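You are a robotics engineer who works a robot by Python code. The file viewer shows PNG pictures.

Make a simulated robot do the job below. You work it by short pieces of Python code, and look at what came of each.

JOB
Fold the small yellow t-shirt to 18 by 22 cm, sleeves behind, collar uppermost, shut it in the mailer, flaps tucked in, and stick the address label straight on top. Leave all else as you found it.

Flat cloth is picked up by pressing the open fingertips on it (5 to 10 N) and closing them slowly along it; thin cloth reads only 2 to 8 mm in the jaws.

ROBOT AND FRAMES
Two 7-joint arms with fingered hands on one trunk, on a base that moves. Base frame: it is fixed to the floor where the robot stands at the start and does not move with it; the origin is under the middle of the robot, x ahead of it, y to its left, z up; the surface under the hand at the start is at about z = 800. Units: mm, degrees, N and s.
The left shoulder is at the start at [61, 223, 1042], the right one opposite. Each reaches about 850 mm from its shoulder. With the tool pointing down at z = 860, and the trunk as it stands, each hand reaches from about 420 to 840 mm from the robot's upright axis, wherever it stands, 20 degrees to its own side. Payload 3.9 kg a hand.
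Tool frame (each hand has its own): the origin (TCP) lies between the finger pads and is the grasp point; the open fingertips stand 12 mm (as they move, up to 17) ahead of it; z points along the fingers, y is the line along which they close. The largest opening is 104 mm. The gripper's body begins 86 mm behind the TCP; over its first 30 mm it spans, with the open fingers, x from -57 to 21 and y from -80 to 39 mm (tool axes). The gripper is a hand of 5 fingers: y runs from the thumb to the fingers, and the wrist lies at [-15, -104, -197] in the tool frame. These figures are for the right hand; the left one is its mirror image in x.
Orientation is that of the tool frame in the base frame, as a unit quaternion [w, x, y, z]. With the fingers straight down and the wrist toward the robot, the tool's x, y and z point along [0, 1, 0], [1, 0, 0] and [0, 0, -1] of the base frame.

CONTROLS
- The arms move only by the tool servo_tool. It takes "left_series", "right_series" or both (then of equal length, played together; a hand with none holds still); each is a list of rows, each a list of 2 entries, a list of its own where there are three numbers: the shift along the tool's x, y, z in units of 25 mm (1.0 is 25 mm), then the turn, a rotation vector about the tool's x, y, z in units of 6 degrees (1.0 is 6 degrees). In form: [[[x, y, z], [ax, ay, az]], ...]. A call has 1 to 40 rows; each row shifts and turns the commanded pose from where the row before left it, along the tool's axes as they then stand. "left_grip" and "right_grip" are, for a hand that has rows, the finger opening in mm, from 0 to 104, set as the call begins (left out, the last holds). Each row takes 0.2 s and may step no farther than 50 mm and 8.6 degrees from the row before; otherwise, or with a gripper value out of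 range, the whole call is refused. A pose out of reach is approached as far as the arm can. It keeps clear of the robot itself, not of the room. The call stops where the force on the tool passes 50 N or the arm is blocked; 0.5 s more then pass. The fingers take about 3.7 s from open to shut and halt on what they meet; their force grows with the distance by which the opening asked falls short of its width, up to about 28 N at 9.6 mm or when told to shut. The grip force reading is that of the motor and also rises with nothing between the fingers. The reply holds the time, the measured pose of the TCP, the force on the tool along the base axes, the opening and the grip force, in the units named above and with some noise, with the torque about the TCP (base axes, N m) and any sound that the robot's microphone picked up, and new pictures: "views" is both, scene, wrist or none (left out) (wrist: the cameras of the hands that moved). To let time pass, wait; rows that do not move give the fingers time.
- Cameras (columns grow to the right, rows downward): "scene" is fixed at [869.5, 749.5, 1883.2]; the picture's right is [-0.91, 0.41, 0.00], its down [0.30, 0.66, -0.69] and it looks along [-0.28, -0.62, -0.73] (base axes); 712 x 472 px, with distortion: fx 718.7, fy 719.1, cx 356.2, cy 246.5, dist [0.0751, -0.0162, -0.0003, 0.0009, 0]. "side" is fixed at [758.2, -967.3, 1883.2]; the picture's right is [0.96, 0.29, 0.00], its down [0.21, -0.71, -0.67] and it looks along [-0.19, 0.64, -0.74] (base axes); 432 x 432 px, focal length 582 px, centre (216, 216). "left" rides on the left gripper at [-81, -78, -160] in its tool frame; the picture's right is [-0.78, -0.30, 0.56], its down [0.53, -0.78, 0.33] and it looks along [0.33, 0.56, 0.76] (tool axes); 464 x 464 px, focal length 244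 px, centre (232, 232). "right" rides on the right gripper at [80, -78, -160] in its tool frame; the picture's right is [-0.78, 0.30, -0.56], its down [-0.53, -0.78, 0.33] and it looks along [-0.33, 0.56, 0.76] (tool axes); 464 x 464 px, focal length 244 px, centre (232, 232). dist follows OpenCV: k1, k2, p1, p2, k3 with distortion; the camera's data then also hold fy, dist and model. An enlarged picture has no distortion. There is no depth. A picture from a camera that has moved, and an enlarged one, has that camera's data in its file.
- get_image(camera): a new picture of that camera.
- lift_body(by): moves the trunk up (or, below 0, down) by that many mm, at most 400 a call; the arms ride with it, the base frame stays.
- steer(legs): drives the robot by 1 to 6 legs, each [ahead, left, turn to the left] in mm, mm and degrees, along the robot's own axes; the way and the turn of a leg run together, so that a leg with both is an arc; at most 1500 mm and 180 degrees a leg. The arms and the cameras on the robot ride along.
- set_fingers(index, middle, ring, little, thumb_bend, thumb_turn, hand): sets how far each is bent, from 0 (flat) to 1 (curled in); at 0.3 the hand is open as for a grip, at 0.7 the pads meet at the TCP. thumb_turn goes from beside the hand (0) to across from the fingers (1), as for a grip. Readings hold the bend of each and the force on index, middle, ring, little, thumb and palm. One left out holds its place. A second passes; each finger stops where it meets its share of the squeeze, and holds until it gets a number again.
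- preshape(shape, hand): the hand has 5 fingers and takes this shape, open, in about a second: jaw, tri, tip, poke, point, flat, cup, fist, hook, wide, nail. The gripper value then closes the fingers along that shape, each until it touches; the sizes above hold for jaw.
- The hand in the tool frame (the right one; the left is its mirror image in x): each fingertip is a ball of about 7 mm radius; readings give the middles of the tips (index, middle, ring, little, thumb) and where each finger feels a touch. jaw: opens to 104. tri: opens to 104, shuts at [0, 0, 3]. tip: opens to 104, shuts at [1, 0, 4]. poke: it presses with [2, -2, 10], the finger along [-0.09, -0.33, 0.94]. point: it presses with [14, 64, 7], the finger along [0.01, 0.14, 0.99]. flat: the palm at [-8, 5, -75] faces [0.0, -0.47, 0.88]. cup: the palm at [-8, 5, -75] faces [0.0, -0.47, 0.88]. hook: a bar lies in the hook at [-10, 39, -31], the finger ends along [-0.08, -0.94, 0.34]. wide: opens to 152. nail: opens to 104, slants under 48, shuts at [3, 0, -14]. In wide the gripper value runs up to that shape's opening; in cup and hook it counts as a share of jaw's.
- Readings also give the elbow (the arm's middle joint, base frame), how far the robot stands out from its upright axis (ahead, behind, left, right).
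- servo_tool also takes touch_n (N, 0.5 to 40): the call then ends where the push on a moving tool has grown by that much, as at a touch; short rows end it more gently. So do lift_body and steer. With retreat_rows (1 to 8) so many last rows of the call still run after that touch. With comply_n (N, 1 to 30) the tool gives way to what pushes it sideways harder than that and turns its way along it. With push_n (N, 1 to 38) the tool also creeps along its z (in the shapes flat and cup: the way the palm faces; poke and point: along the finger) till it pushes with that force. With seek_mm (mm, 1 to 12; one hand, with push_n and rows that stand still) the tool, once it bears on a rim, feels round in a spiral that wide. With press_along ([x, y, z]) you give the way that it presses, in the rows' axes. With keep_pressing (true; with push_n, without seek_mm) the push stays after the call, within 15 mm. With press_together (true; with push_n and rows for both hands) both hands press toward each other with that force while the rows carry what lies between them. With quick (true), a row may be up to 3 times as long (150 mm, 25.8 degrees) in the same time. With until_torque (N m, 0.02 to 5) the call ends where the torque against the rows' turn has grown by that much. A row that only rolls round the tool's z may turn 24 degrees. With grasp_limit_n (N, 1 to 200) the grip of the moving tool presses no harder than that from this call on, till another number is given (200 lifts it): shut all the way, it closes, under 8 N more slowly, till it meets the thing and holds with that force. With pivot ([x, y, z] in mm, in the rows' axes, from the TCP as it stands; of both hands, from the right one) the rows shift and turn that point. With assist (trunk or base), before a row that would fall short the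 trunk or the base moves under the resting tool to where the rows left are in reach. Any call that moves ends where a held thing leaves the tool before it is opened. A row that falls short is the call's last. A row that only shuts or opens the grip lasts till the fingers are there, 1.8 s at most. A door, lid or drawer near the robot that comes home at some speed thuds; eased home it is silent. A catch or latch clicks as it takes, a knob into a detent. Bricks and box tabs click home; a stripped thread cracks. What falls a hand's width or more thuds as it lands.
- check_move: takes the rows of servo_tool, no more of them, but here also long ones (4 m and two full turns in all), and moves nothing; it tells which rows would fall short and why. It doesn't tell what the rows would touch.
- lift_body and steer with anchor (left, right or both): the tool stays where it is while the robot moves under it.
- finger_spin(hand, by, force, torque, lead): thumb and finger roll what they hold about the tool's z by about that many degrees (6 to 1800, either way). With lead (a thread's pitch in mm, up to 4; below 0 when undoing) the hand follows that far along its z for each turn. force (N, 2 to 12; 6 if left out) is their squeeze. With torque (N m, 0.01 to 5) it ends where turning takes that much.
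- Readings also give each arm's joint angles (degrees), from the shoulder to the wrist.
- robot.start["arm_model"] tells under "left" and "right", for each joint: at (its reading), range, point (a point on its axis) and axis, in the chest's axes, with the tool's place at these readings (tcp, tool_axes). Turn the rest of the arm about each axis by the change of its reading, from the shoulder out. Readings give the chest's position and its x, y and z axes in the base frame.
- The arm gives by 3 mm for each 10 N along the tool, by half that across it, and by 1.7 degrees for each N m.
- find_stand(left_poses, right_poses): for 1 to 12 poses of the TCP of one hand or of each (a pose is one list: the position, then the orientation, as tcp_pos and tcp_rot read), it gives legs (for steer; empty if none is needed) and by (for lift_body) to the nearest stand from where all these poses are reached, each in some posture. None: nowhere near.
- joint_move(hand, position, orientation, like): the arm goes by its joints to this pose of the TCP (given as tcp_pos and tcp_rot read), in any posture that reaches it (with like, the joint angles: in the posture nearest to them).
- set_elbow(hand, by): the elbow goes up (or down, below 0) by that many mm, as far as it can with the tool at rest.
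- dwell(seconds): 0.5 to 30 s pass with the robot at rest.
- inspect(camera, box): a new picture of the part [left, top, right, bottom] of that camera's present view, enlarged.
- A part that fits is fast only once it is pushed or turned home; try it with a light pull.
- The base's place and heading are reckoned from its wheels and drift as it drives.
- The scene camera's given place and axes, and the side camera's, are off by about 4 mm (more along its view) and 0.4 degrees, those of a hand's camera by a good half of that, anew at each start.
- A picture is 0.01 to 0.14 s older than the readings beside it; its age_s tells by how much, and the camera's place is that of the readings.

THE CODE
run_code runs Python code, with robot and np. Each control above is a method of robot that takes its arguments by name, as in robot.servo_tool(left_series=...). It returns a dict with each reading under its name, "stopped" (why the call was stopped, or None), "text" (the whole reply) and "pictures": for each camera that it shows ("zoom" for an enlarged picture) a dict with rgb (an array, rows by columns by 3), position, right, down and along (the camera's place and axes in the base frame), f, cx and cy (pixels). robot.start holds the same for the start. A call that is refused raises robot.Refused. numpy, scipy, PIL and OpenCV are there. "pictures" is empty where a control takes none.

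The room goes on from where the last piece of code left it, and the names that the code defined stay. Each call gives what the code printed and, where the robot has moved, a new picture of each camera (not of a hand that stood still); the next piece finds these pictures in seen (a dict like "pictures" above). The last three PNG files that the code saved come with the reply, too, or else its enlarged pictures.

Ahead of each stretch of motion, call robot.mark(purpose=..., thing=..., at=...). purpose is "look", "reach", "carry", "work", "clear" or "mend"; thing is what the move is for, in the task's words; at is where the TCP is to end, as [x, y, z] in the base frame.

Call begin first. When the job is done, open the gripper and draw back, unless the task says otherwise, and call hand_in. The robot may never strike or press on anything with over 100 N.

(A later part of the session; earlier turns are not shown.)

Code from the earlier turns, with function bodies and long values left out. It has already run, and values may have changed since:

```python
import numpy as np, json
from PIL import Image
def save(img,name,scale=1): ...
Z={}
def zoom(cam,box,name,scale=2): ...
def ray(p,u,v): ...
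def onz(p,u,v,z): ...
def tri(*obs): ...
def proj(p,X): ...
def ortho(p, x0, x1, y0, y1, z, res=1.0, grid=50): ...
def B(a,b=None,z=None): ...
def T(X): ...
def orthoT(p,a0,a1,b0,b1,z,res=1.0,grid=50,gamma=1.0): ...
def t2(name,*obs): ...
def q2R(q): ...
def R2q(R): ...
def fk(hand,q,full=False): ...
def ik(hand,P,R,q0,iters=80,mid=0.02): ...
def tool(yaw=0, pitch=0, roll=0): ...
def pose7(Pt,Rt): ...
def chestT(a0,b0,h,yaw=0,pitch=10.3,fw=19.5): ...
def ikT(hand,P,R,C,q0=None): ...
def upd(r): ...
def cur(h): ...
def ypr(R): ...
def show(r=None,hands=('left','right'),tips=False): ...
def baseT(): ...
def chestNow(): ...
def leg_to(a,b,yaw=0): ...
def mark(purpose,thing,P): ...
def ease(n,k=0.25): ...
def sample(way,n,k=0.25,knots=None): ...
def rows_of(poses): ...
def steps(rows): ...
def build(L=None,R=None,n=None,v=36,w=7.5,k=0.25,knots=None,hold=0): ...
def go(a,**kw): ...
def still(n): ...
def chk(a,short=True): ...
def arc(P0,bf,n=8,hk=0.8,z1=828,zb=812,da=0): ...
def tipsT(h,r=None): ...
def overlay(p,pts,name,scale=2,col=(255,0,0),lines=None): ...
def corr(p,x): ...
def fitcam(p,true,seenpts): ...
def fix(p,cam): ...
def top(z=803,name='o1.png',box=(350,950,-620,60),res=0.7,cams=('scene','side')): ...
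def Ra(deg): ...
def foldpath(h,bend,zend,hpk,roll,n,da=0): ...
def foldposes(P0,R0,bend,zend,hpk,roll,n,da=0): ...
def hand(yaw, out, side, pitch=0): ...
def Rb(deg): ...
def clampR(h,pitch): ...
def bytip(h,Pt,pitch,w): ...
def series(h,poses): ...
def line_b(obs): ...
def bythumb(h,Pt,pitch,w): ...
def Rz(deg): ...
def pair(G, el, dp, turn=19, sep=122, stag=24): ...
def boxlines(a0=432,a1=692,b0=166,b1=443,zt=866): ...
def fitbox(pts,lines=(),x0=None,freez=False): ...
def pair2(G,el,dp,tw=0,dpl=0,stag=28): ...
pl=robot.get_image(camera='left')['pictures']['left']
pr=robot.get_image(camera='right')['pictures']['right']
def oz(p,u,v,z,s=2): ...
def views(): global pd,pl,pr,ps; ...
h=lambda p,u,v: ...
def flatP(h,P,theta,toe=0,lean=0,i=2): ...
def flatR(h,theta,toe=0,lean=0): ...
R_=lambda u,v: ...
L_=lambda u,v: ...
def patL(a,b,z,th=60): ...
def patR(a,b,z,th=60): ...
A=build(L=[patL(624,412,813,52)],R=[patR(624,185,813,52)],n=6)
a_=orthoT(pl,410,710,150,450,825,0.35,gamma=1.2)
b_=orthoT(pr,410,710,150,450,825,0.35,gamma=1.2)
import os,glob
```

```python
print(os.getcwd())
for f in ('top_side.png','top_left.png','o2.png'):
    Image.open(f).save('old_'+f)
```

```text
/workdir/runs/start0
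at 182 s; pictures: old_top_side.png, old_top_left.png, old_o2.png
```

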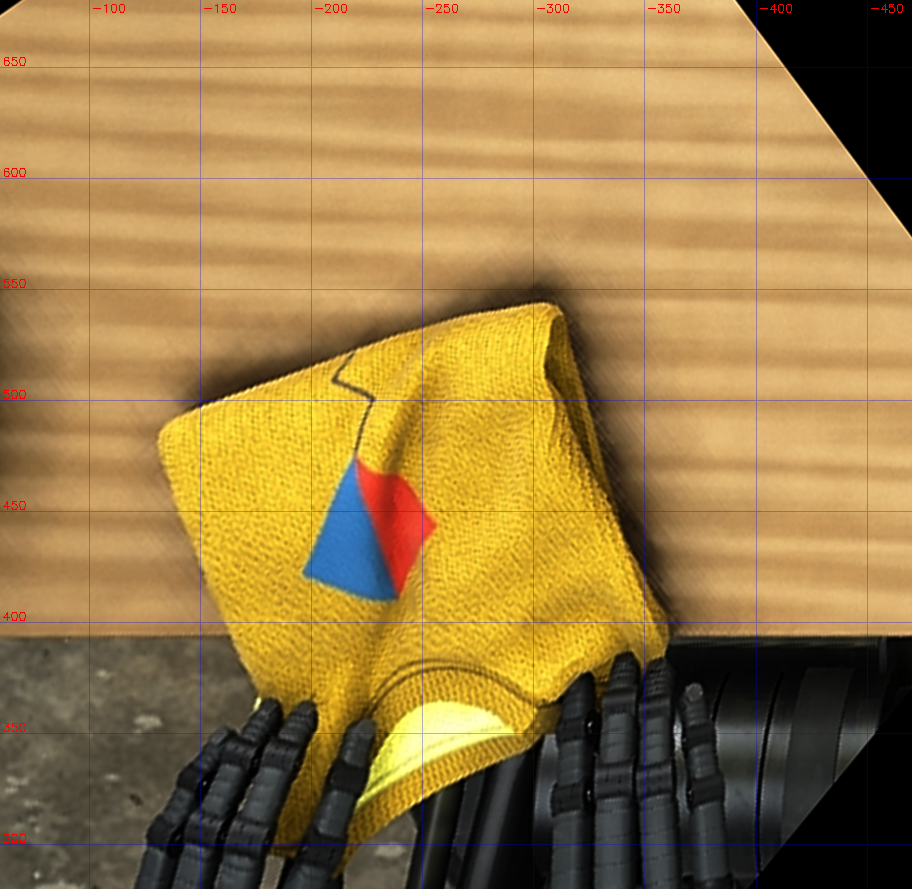

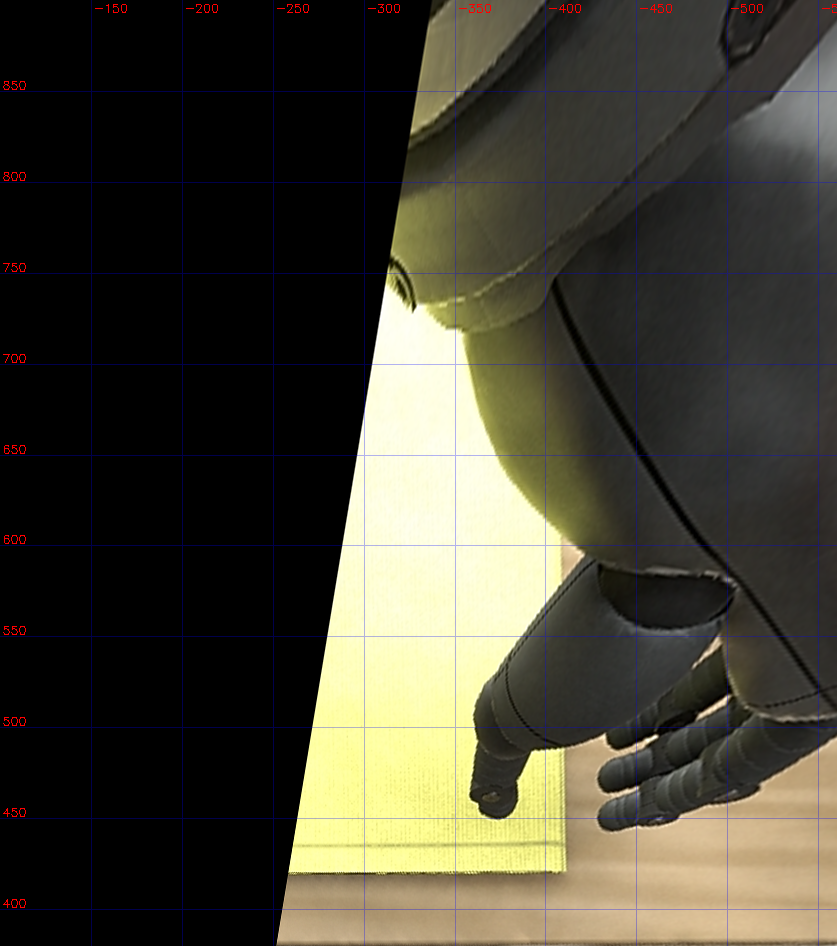

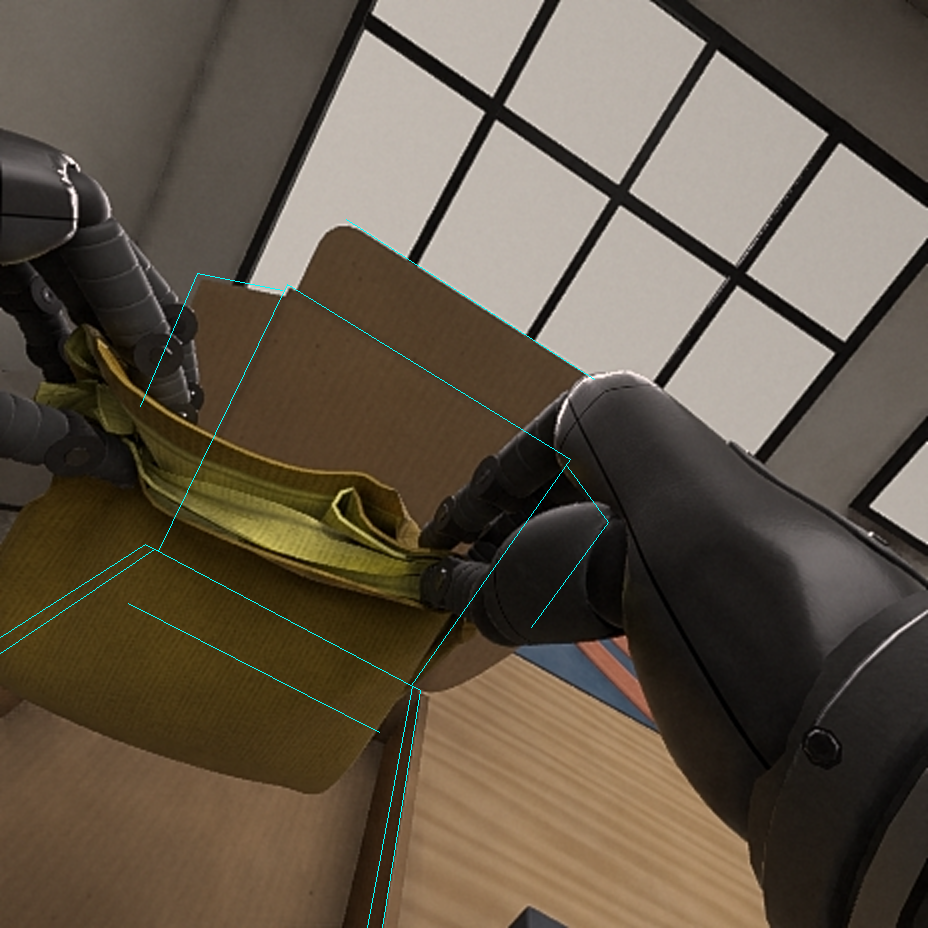

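```python
z2=fix(zoom('side',[245,135,315,205],'z2',2),'side')
zr=zoom('right',[130,280,280,464],'zr',2)
z3=fix(zoom('scene',[270,315,410,440],'z3',2),'scene')
```

```text
at 182 s; pictures: z2.png, zr.png, z3.png
```

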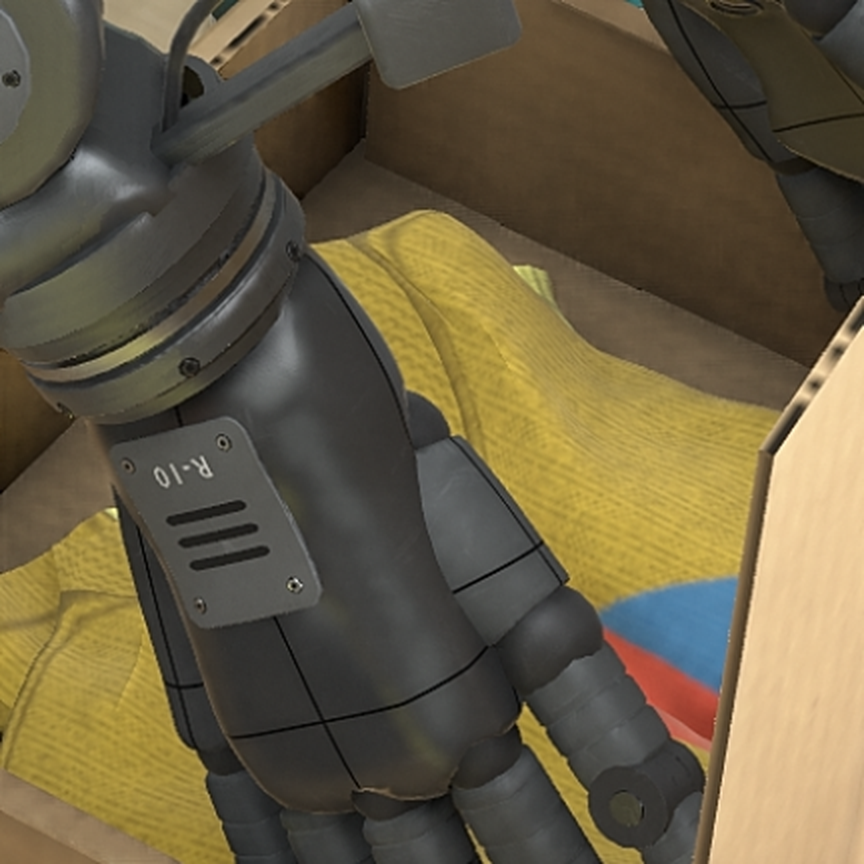

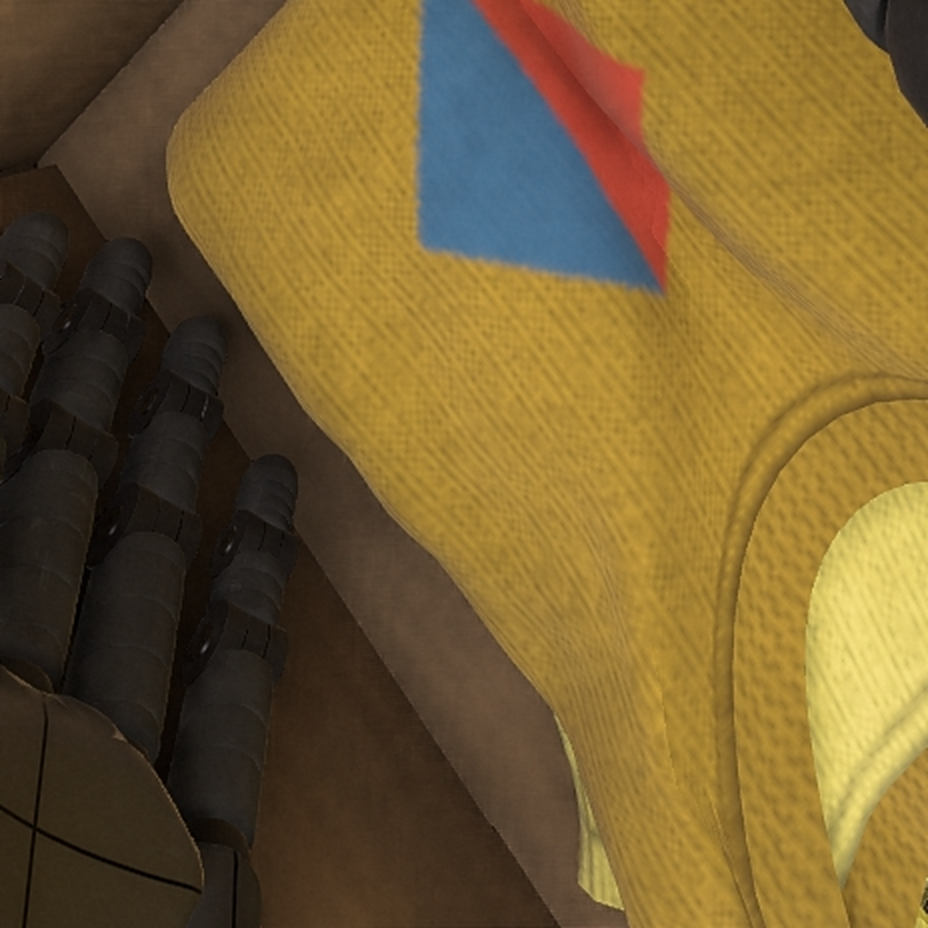

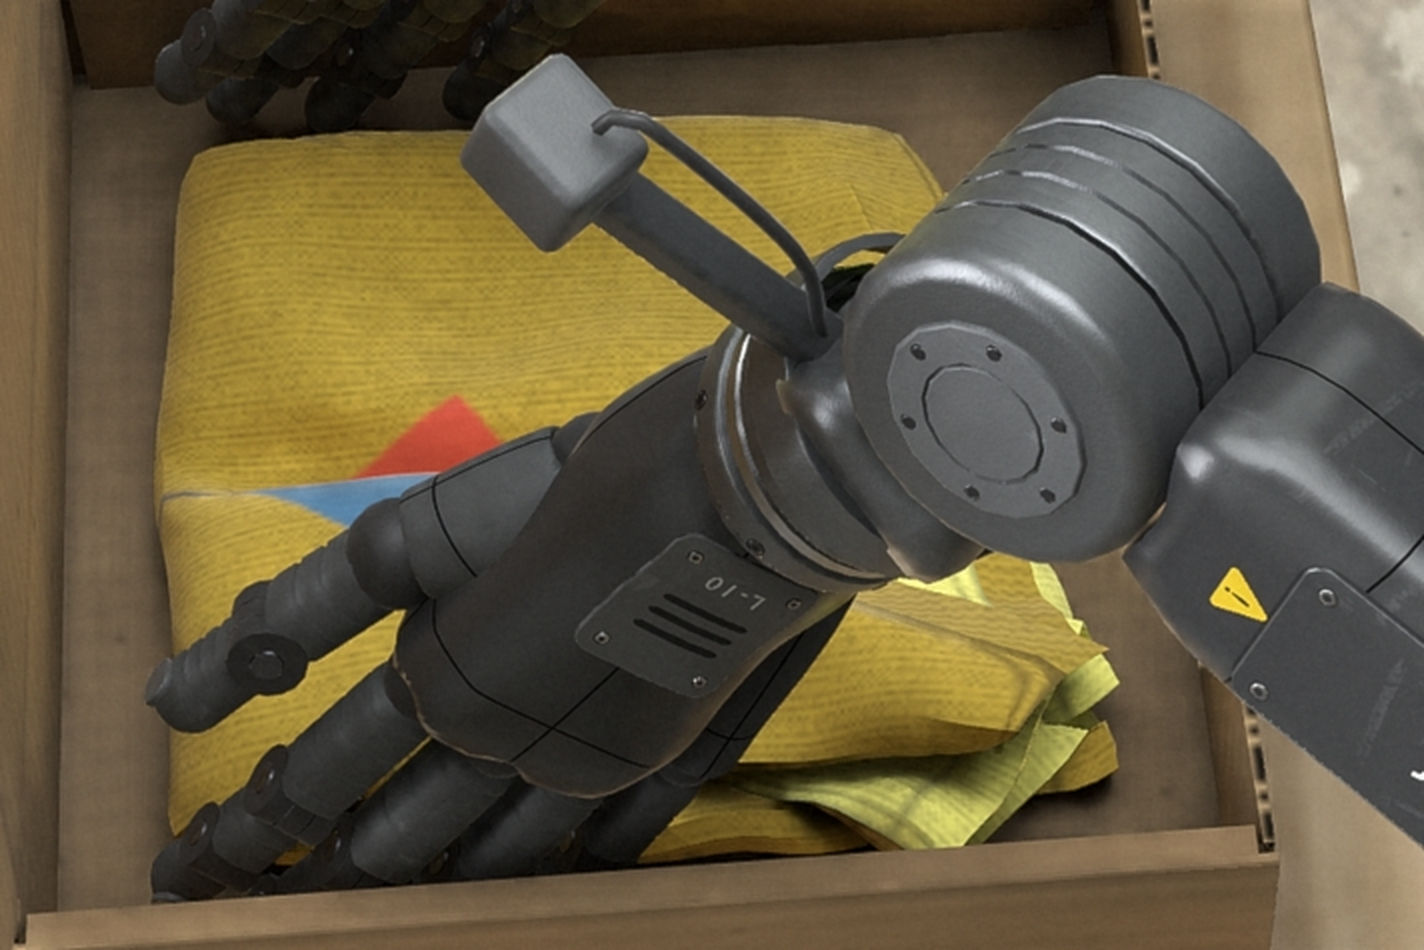

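```python
for nm,u,v in [('tip',546,270),('tip2',515,266)]:
    print('side',nm,[oz(z2,u,v,z).tolist() for z in (805,812,819,826)])
print('right',[oz(zr,580,885,z).tolist() for z in (805,812,819,826)])
print('scene',[oz(z3,935,872,z).tolist() for z in (805,812,819,826)])
for nm,u,v in [('R back',200,155),('R',400,130),('R mid',700,116),('R front',890,130),('L low',640,860),('L low2',780,856),('crease',156,500),('hemL',1117,770)]:
    print('scene',nm,[oz(z3,u,v,z).tolist() for z in (805,812,819,826)])
```

```text
side tip [[492.1, 422.1, 805.0], [495.7, 415.2, 812.0], [499.3, 408.2, 819.0], [502.8, 401.3, 826.0]]
side tip2 [[485.9, 419.1, 805.0], [489.5, 412.2, 812.0], [493.1, 405.3, 819.0], [496.7, 398.3, 826.0]]
right [[492.7, 418.6, 805.0], [495.0, 412.7, 812.0], [497.3, 406.8, 819.0], [499.6, 401.0, 826.0]]
scene [[496.5, 403.6, 805.0], [497.0, 407.5, 812.0], [497.4, 411.4, 819.0], [497.8, 415.3, 826.0]]
scene R back [[656.9, 197.5, 805.0], [656.3, 202.7, 812.0], [655.6, 208.0, 819.0], [655.0, 213.2, 826.0]]
scene R [[608.4, 193.8, 805.0], [608.1, 199.1, 812.0], [607.8, 204.3, 819.0], [607.5, 209.6, 826.0]]
scene R mid [[535.4, 195.3, 805.0], [535.6, 200.6, 812.0], [535.7, 205.8, 819.0], [535.9, 211.1, 826.0]]
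scene R front [[489.6, 203.2, 805.0], [490.1, 208.4, 812.0], [490.5, 213.6, 819.0], [491.0, 218.8, 826.0]]
scene L low [[560.5, 395.7, 805.0], [560.5, 399.7, 812.0], [560.5, 403.6, 819.0], [560.5, 407.6, 826.0]]
scene L low2 [[530.0, 397.1, 805.0], [530.2, 401.1, 812.0], [530.4, 405.0, 819.0], [530.6, 409.0, 826.0]]
scene crease [[666.7, 295.0, 805.0], [666.0, 299.6, 812.0], [665.4, 304.2, 819.0], [664.7, 308.8, 826.0]]
scene hemL [[454.2, 381.8, 805.0], [454.9, 385.9, 812.0], [455.6, 389.9, 819.0], [456.3, 393.9, 826.0]]
at 182 s; pictures: none, as the robot has not moved
```

```python
L=[flatP('left',[560,415,814],63,6,-3),flatP('left',[497,416.5,815],75,6,-3)]
R=[patR(580,184,813,56),patR(535,185,812,60)]
A=build(L=L,R=R,n=8,knots=[0,1,2]); chk(A)
mark('work','hem corner of the folded t-shirt',L[-1][0])
r=go(A)
L=[flatP('left',[495,395,815],75,6,4),flatP('left',[494,370,815],75,6,12)]
R=[patR(535,194,812,60),patR(535,202,812,60)]
A=build(L=L,R=R,n=7,knots=[0,1,2.1]); 
r=go(A); views(); print(tipsT('left').round(1),tipsT('right').round(1))
```

```text
{'left_series': (8, array([16.2,  3.8])), 'right_series': (8, array([12.8,  1.3]))} every row is in reach
t 183.9 stopped: None
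  left P [504.8 330.6 875. ] x[-0.96  0.12 -0.26] y[ 0.27  0.67 -0.69] z[ 0.09 -0.74 -0.67] F [-0.2  0.2  0. ] w 0.0 gf 0.1 ff [0.0, 0.0, 0.0, 0.1, 0.1, 0.1]
      q [30.6, 14.1, -39.6, 100.1, 29.4, -96.1, 127.4] elbow [239.4 605.4 972. ]
  right P [528.7 270.  874.6] x[0.86 0.08 0.5 ] y[ 0.43 -0.66 -0.62] z[ 0.28  0.75 -0.6 ] F [ 0.1 -0.3  0. ] w 0.0 gf 0.1 ff [0.0, 0.0, 0.0, 0.1, 0.1, 0.1]
      q [24.9, 18.7, -39.0, 104.4, 20.3, -81.0, 124.6] elbow [198.   -0.3 962. ]
   | left joints allow a turn about the tool's z of: [360.0, -70.0]
   | right joints allow a turn about the tool's z of: [90.0, -360.0]
t 185.5 stopped: None
  left P [504.6 301.6 895.5] x[-0.97  0.04 -0.25] y[ 0.24  0.47 -0.85] z[ 0.08 -0.88 -0.47] F [-0.2  0.6  0.2] w 0.0 gf 0.0 ff [0.1, 0.0, 0.0, 0.0, 0.1, 0.0]
      q [27.0, 12.2, -32.7, 100.0, 37.6, -89.1, 125.6] elbow [223.2 597.3 961. ]
  right P [529.  287.1 874.5] x[0.86 0.09 0.5 ] y[ 0.43 -0.66 -0.62] z[ 0.27  0.75 -0.61] F [ 0.2 -0.6  0.2] w 0.0 gf 0.1 ff [0.0, 0.0, 0.1, 0.0, 0.0, 0.1]
      q [25.8, 16.4, -40.1, 103.0, 19.4, -81.9, 124.9] elbow [204.   12.5 961. ]
   | left joints allow a turn about the tool's z of: [360.0, -80.0]
   | right joints allow a turn about the tool's z of: [90.0, -360.0]
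[[537.8 367.8 827.5]
 [519.1 370.  811.2]
 [494.2 369.7 815.3]
 [467.2 371.1 834.3]
 [553.2 367.6 880.3]] [[572.3 211.3 835.9]
 [559.7 201.7 815. ]
 [535.5 201.8 812.1]
 [503.7 205.2 821.9]
 [574.7 217.9 887.3]]
at 186 s; pictures: scene, right, left, side, zs.png, zd.png, hands.png
```

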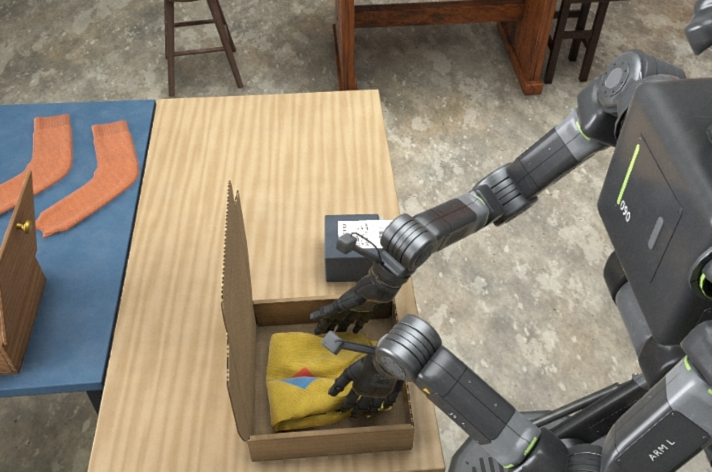

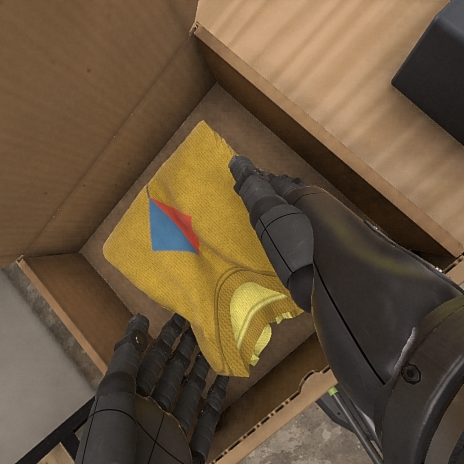

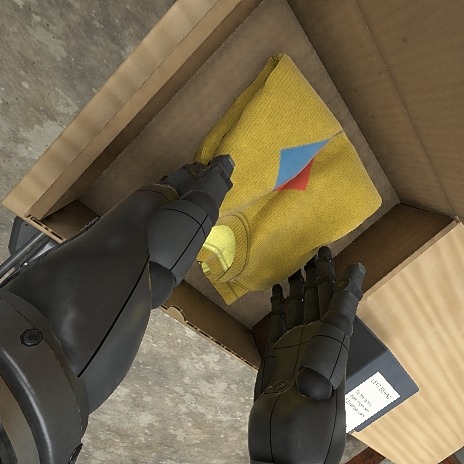

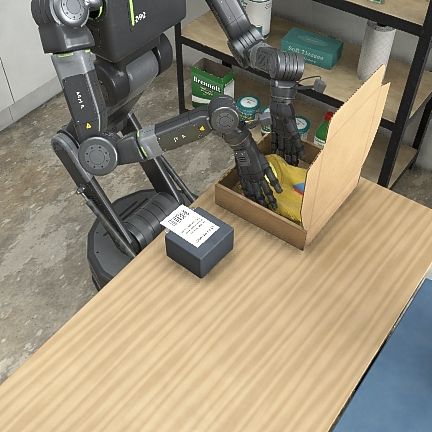

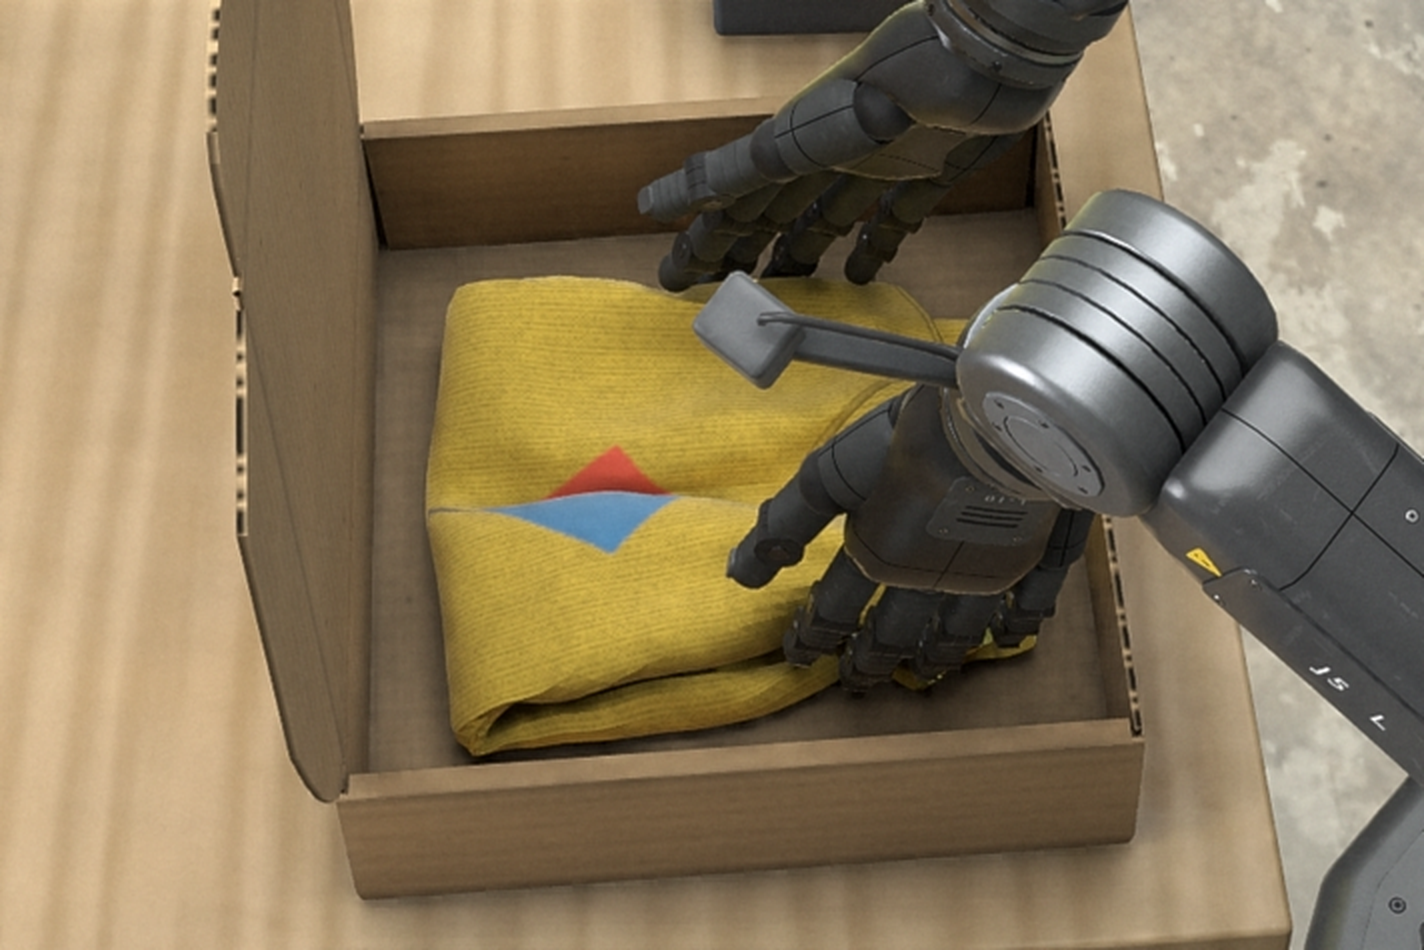

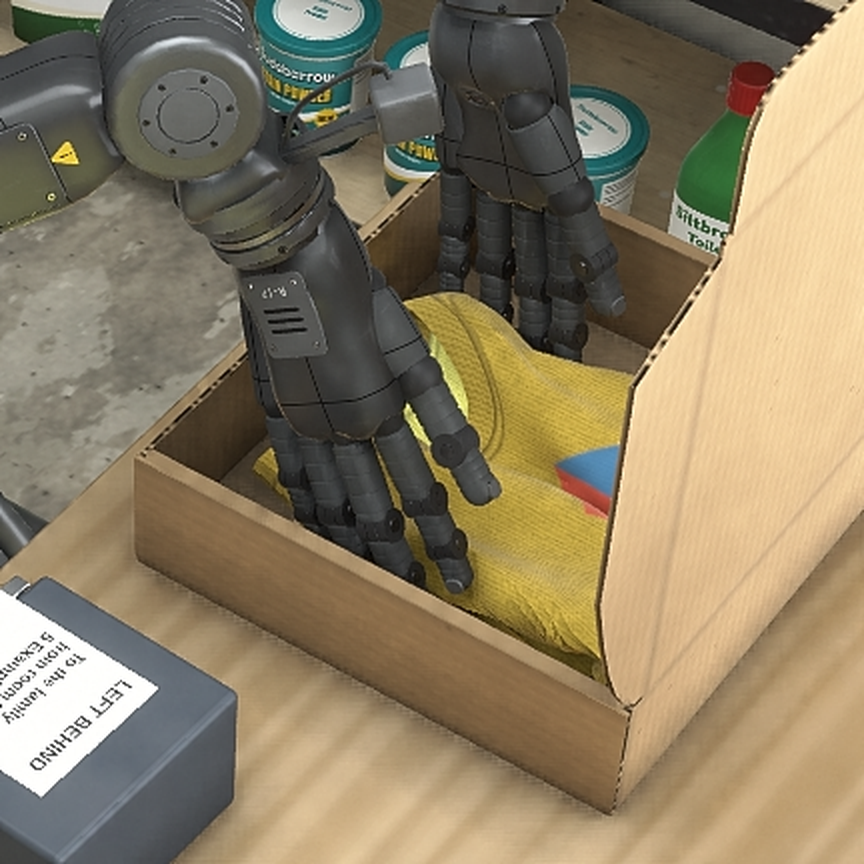

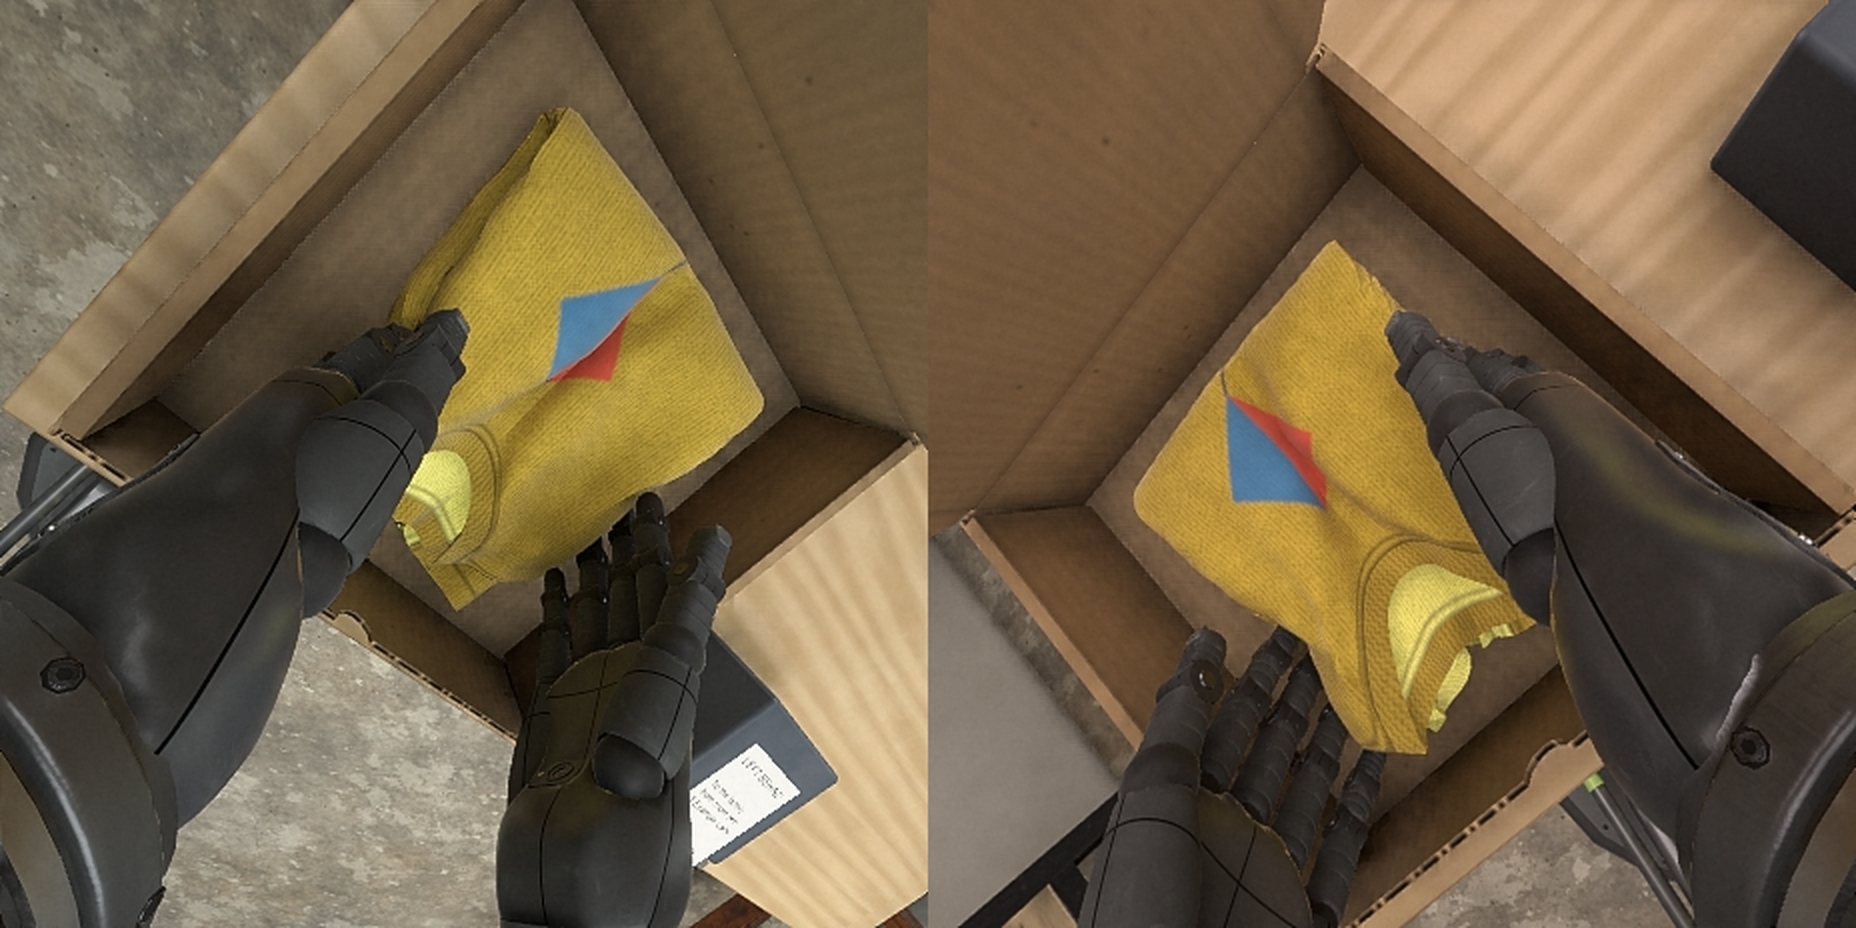

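```python
L=[flatP('left',[496,400,816],75,6,3),flatP('left',[500,412,832],73,6,-1),flatP('left',[520,415,890],62,6,0),flatP('left',[575,475,965],35,15,0)]
R=[patR(535,190,813,60),patR(537,185,830,60),flatP('right',[545,182,890],55,5,0),flatP('right',[575,120,965],35,15,0)]
A=build(L=L,R=R,n=15,knots=[0,1,1.8,3.4,6]); chk(A)
mark('clear','folded t-shirt',L[-1][0])
r=go(A); views()
z3=fix(zoom('scene',[270,315,410,440],'z3',2),'scene')
a_=orthoT(pl,410,710,150,450,822,0.35,gamma=1.2); b_=orthoT(pr,410,710,150,450,822,0.35,gamma=1.2)
save(np.hstack([a_,b_]),'o.png')
```

```text
{'left_series': (15, array([21.9,  5.6])), 'right_series': (15, array([22.5,  4.4]))} every row is in reach
t 189.6 stopped: None
  left P [ 525.8  403.4 1025.8] x[-0.55  0.15 -0.82] y[ 0.77  0.47 -0.43] z[ 0.32 -0.87 -0.37] F [-0.3  0.3 -0.1] w 0.0 gf 0.1 ff [0.0, 0.0, 0.0, 0.0, 0.0, 0.0]
      q [21.4, 33.8, -26.5, 124.5, 31.0, -67.0, 114.7] elbow [181.7 714.2 990. ]
  right P [ 524.7  191.7 1026.3] x[0.55 0.15 0.82] y[ 0.77 -0.47 -0.44] z[ 0.32  0.87 -0.37] F [ 0.5  0.2 -0.1] w 0.0 gf 0.1 ff [0.1, 0.1, 0.0, 0.0, 0.0, 0.1]
      q [19.9, 37.3, -22.5, 123.1, 38.1, -64.0, 109.6] elbow [158.3 -98.8 999. ]
   | left joints allow a turn about the tool's z of: [360.0, -90.0]
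   | right joints allow a turn about the tool's z of: [90.0, -360.0]
at 190 s; pictures: scene, right, left, side, hands.png, z3.png, o.png
```

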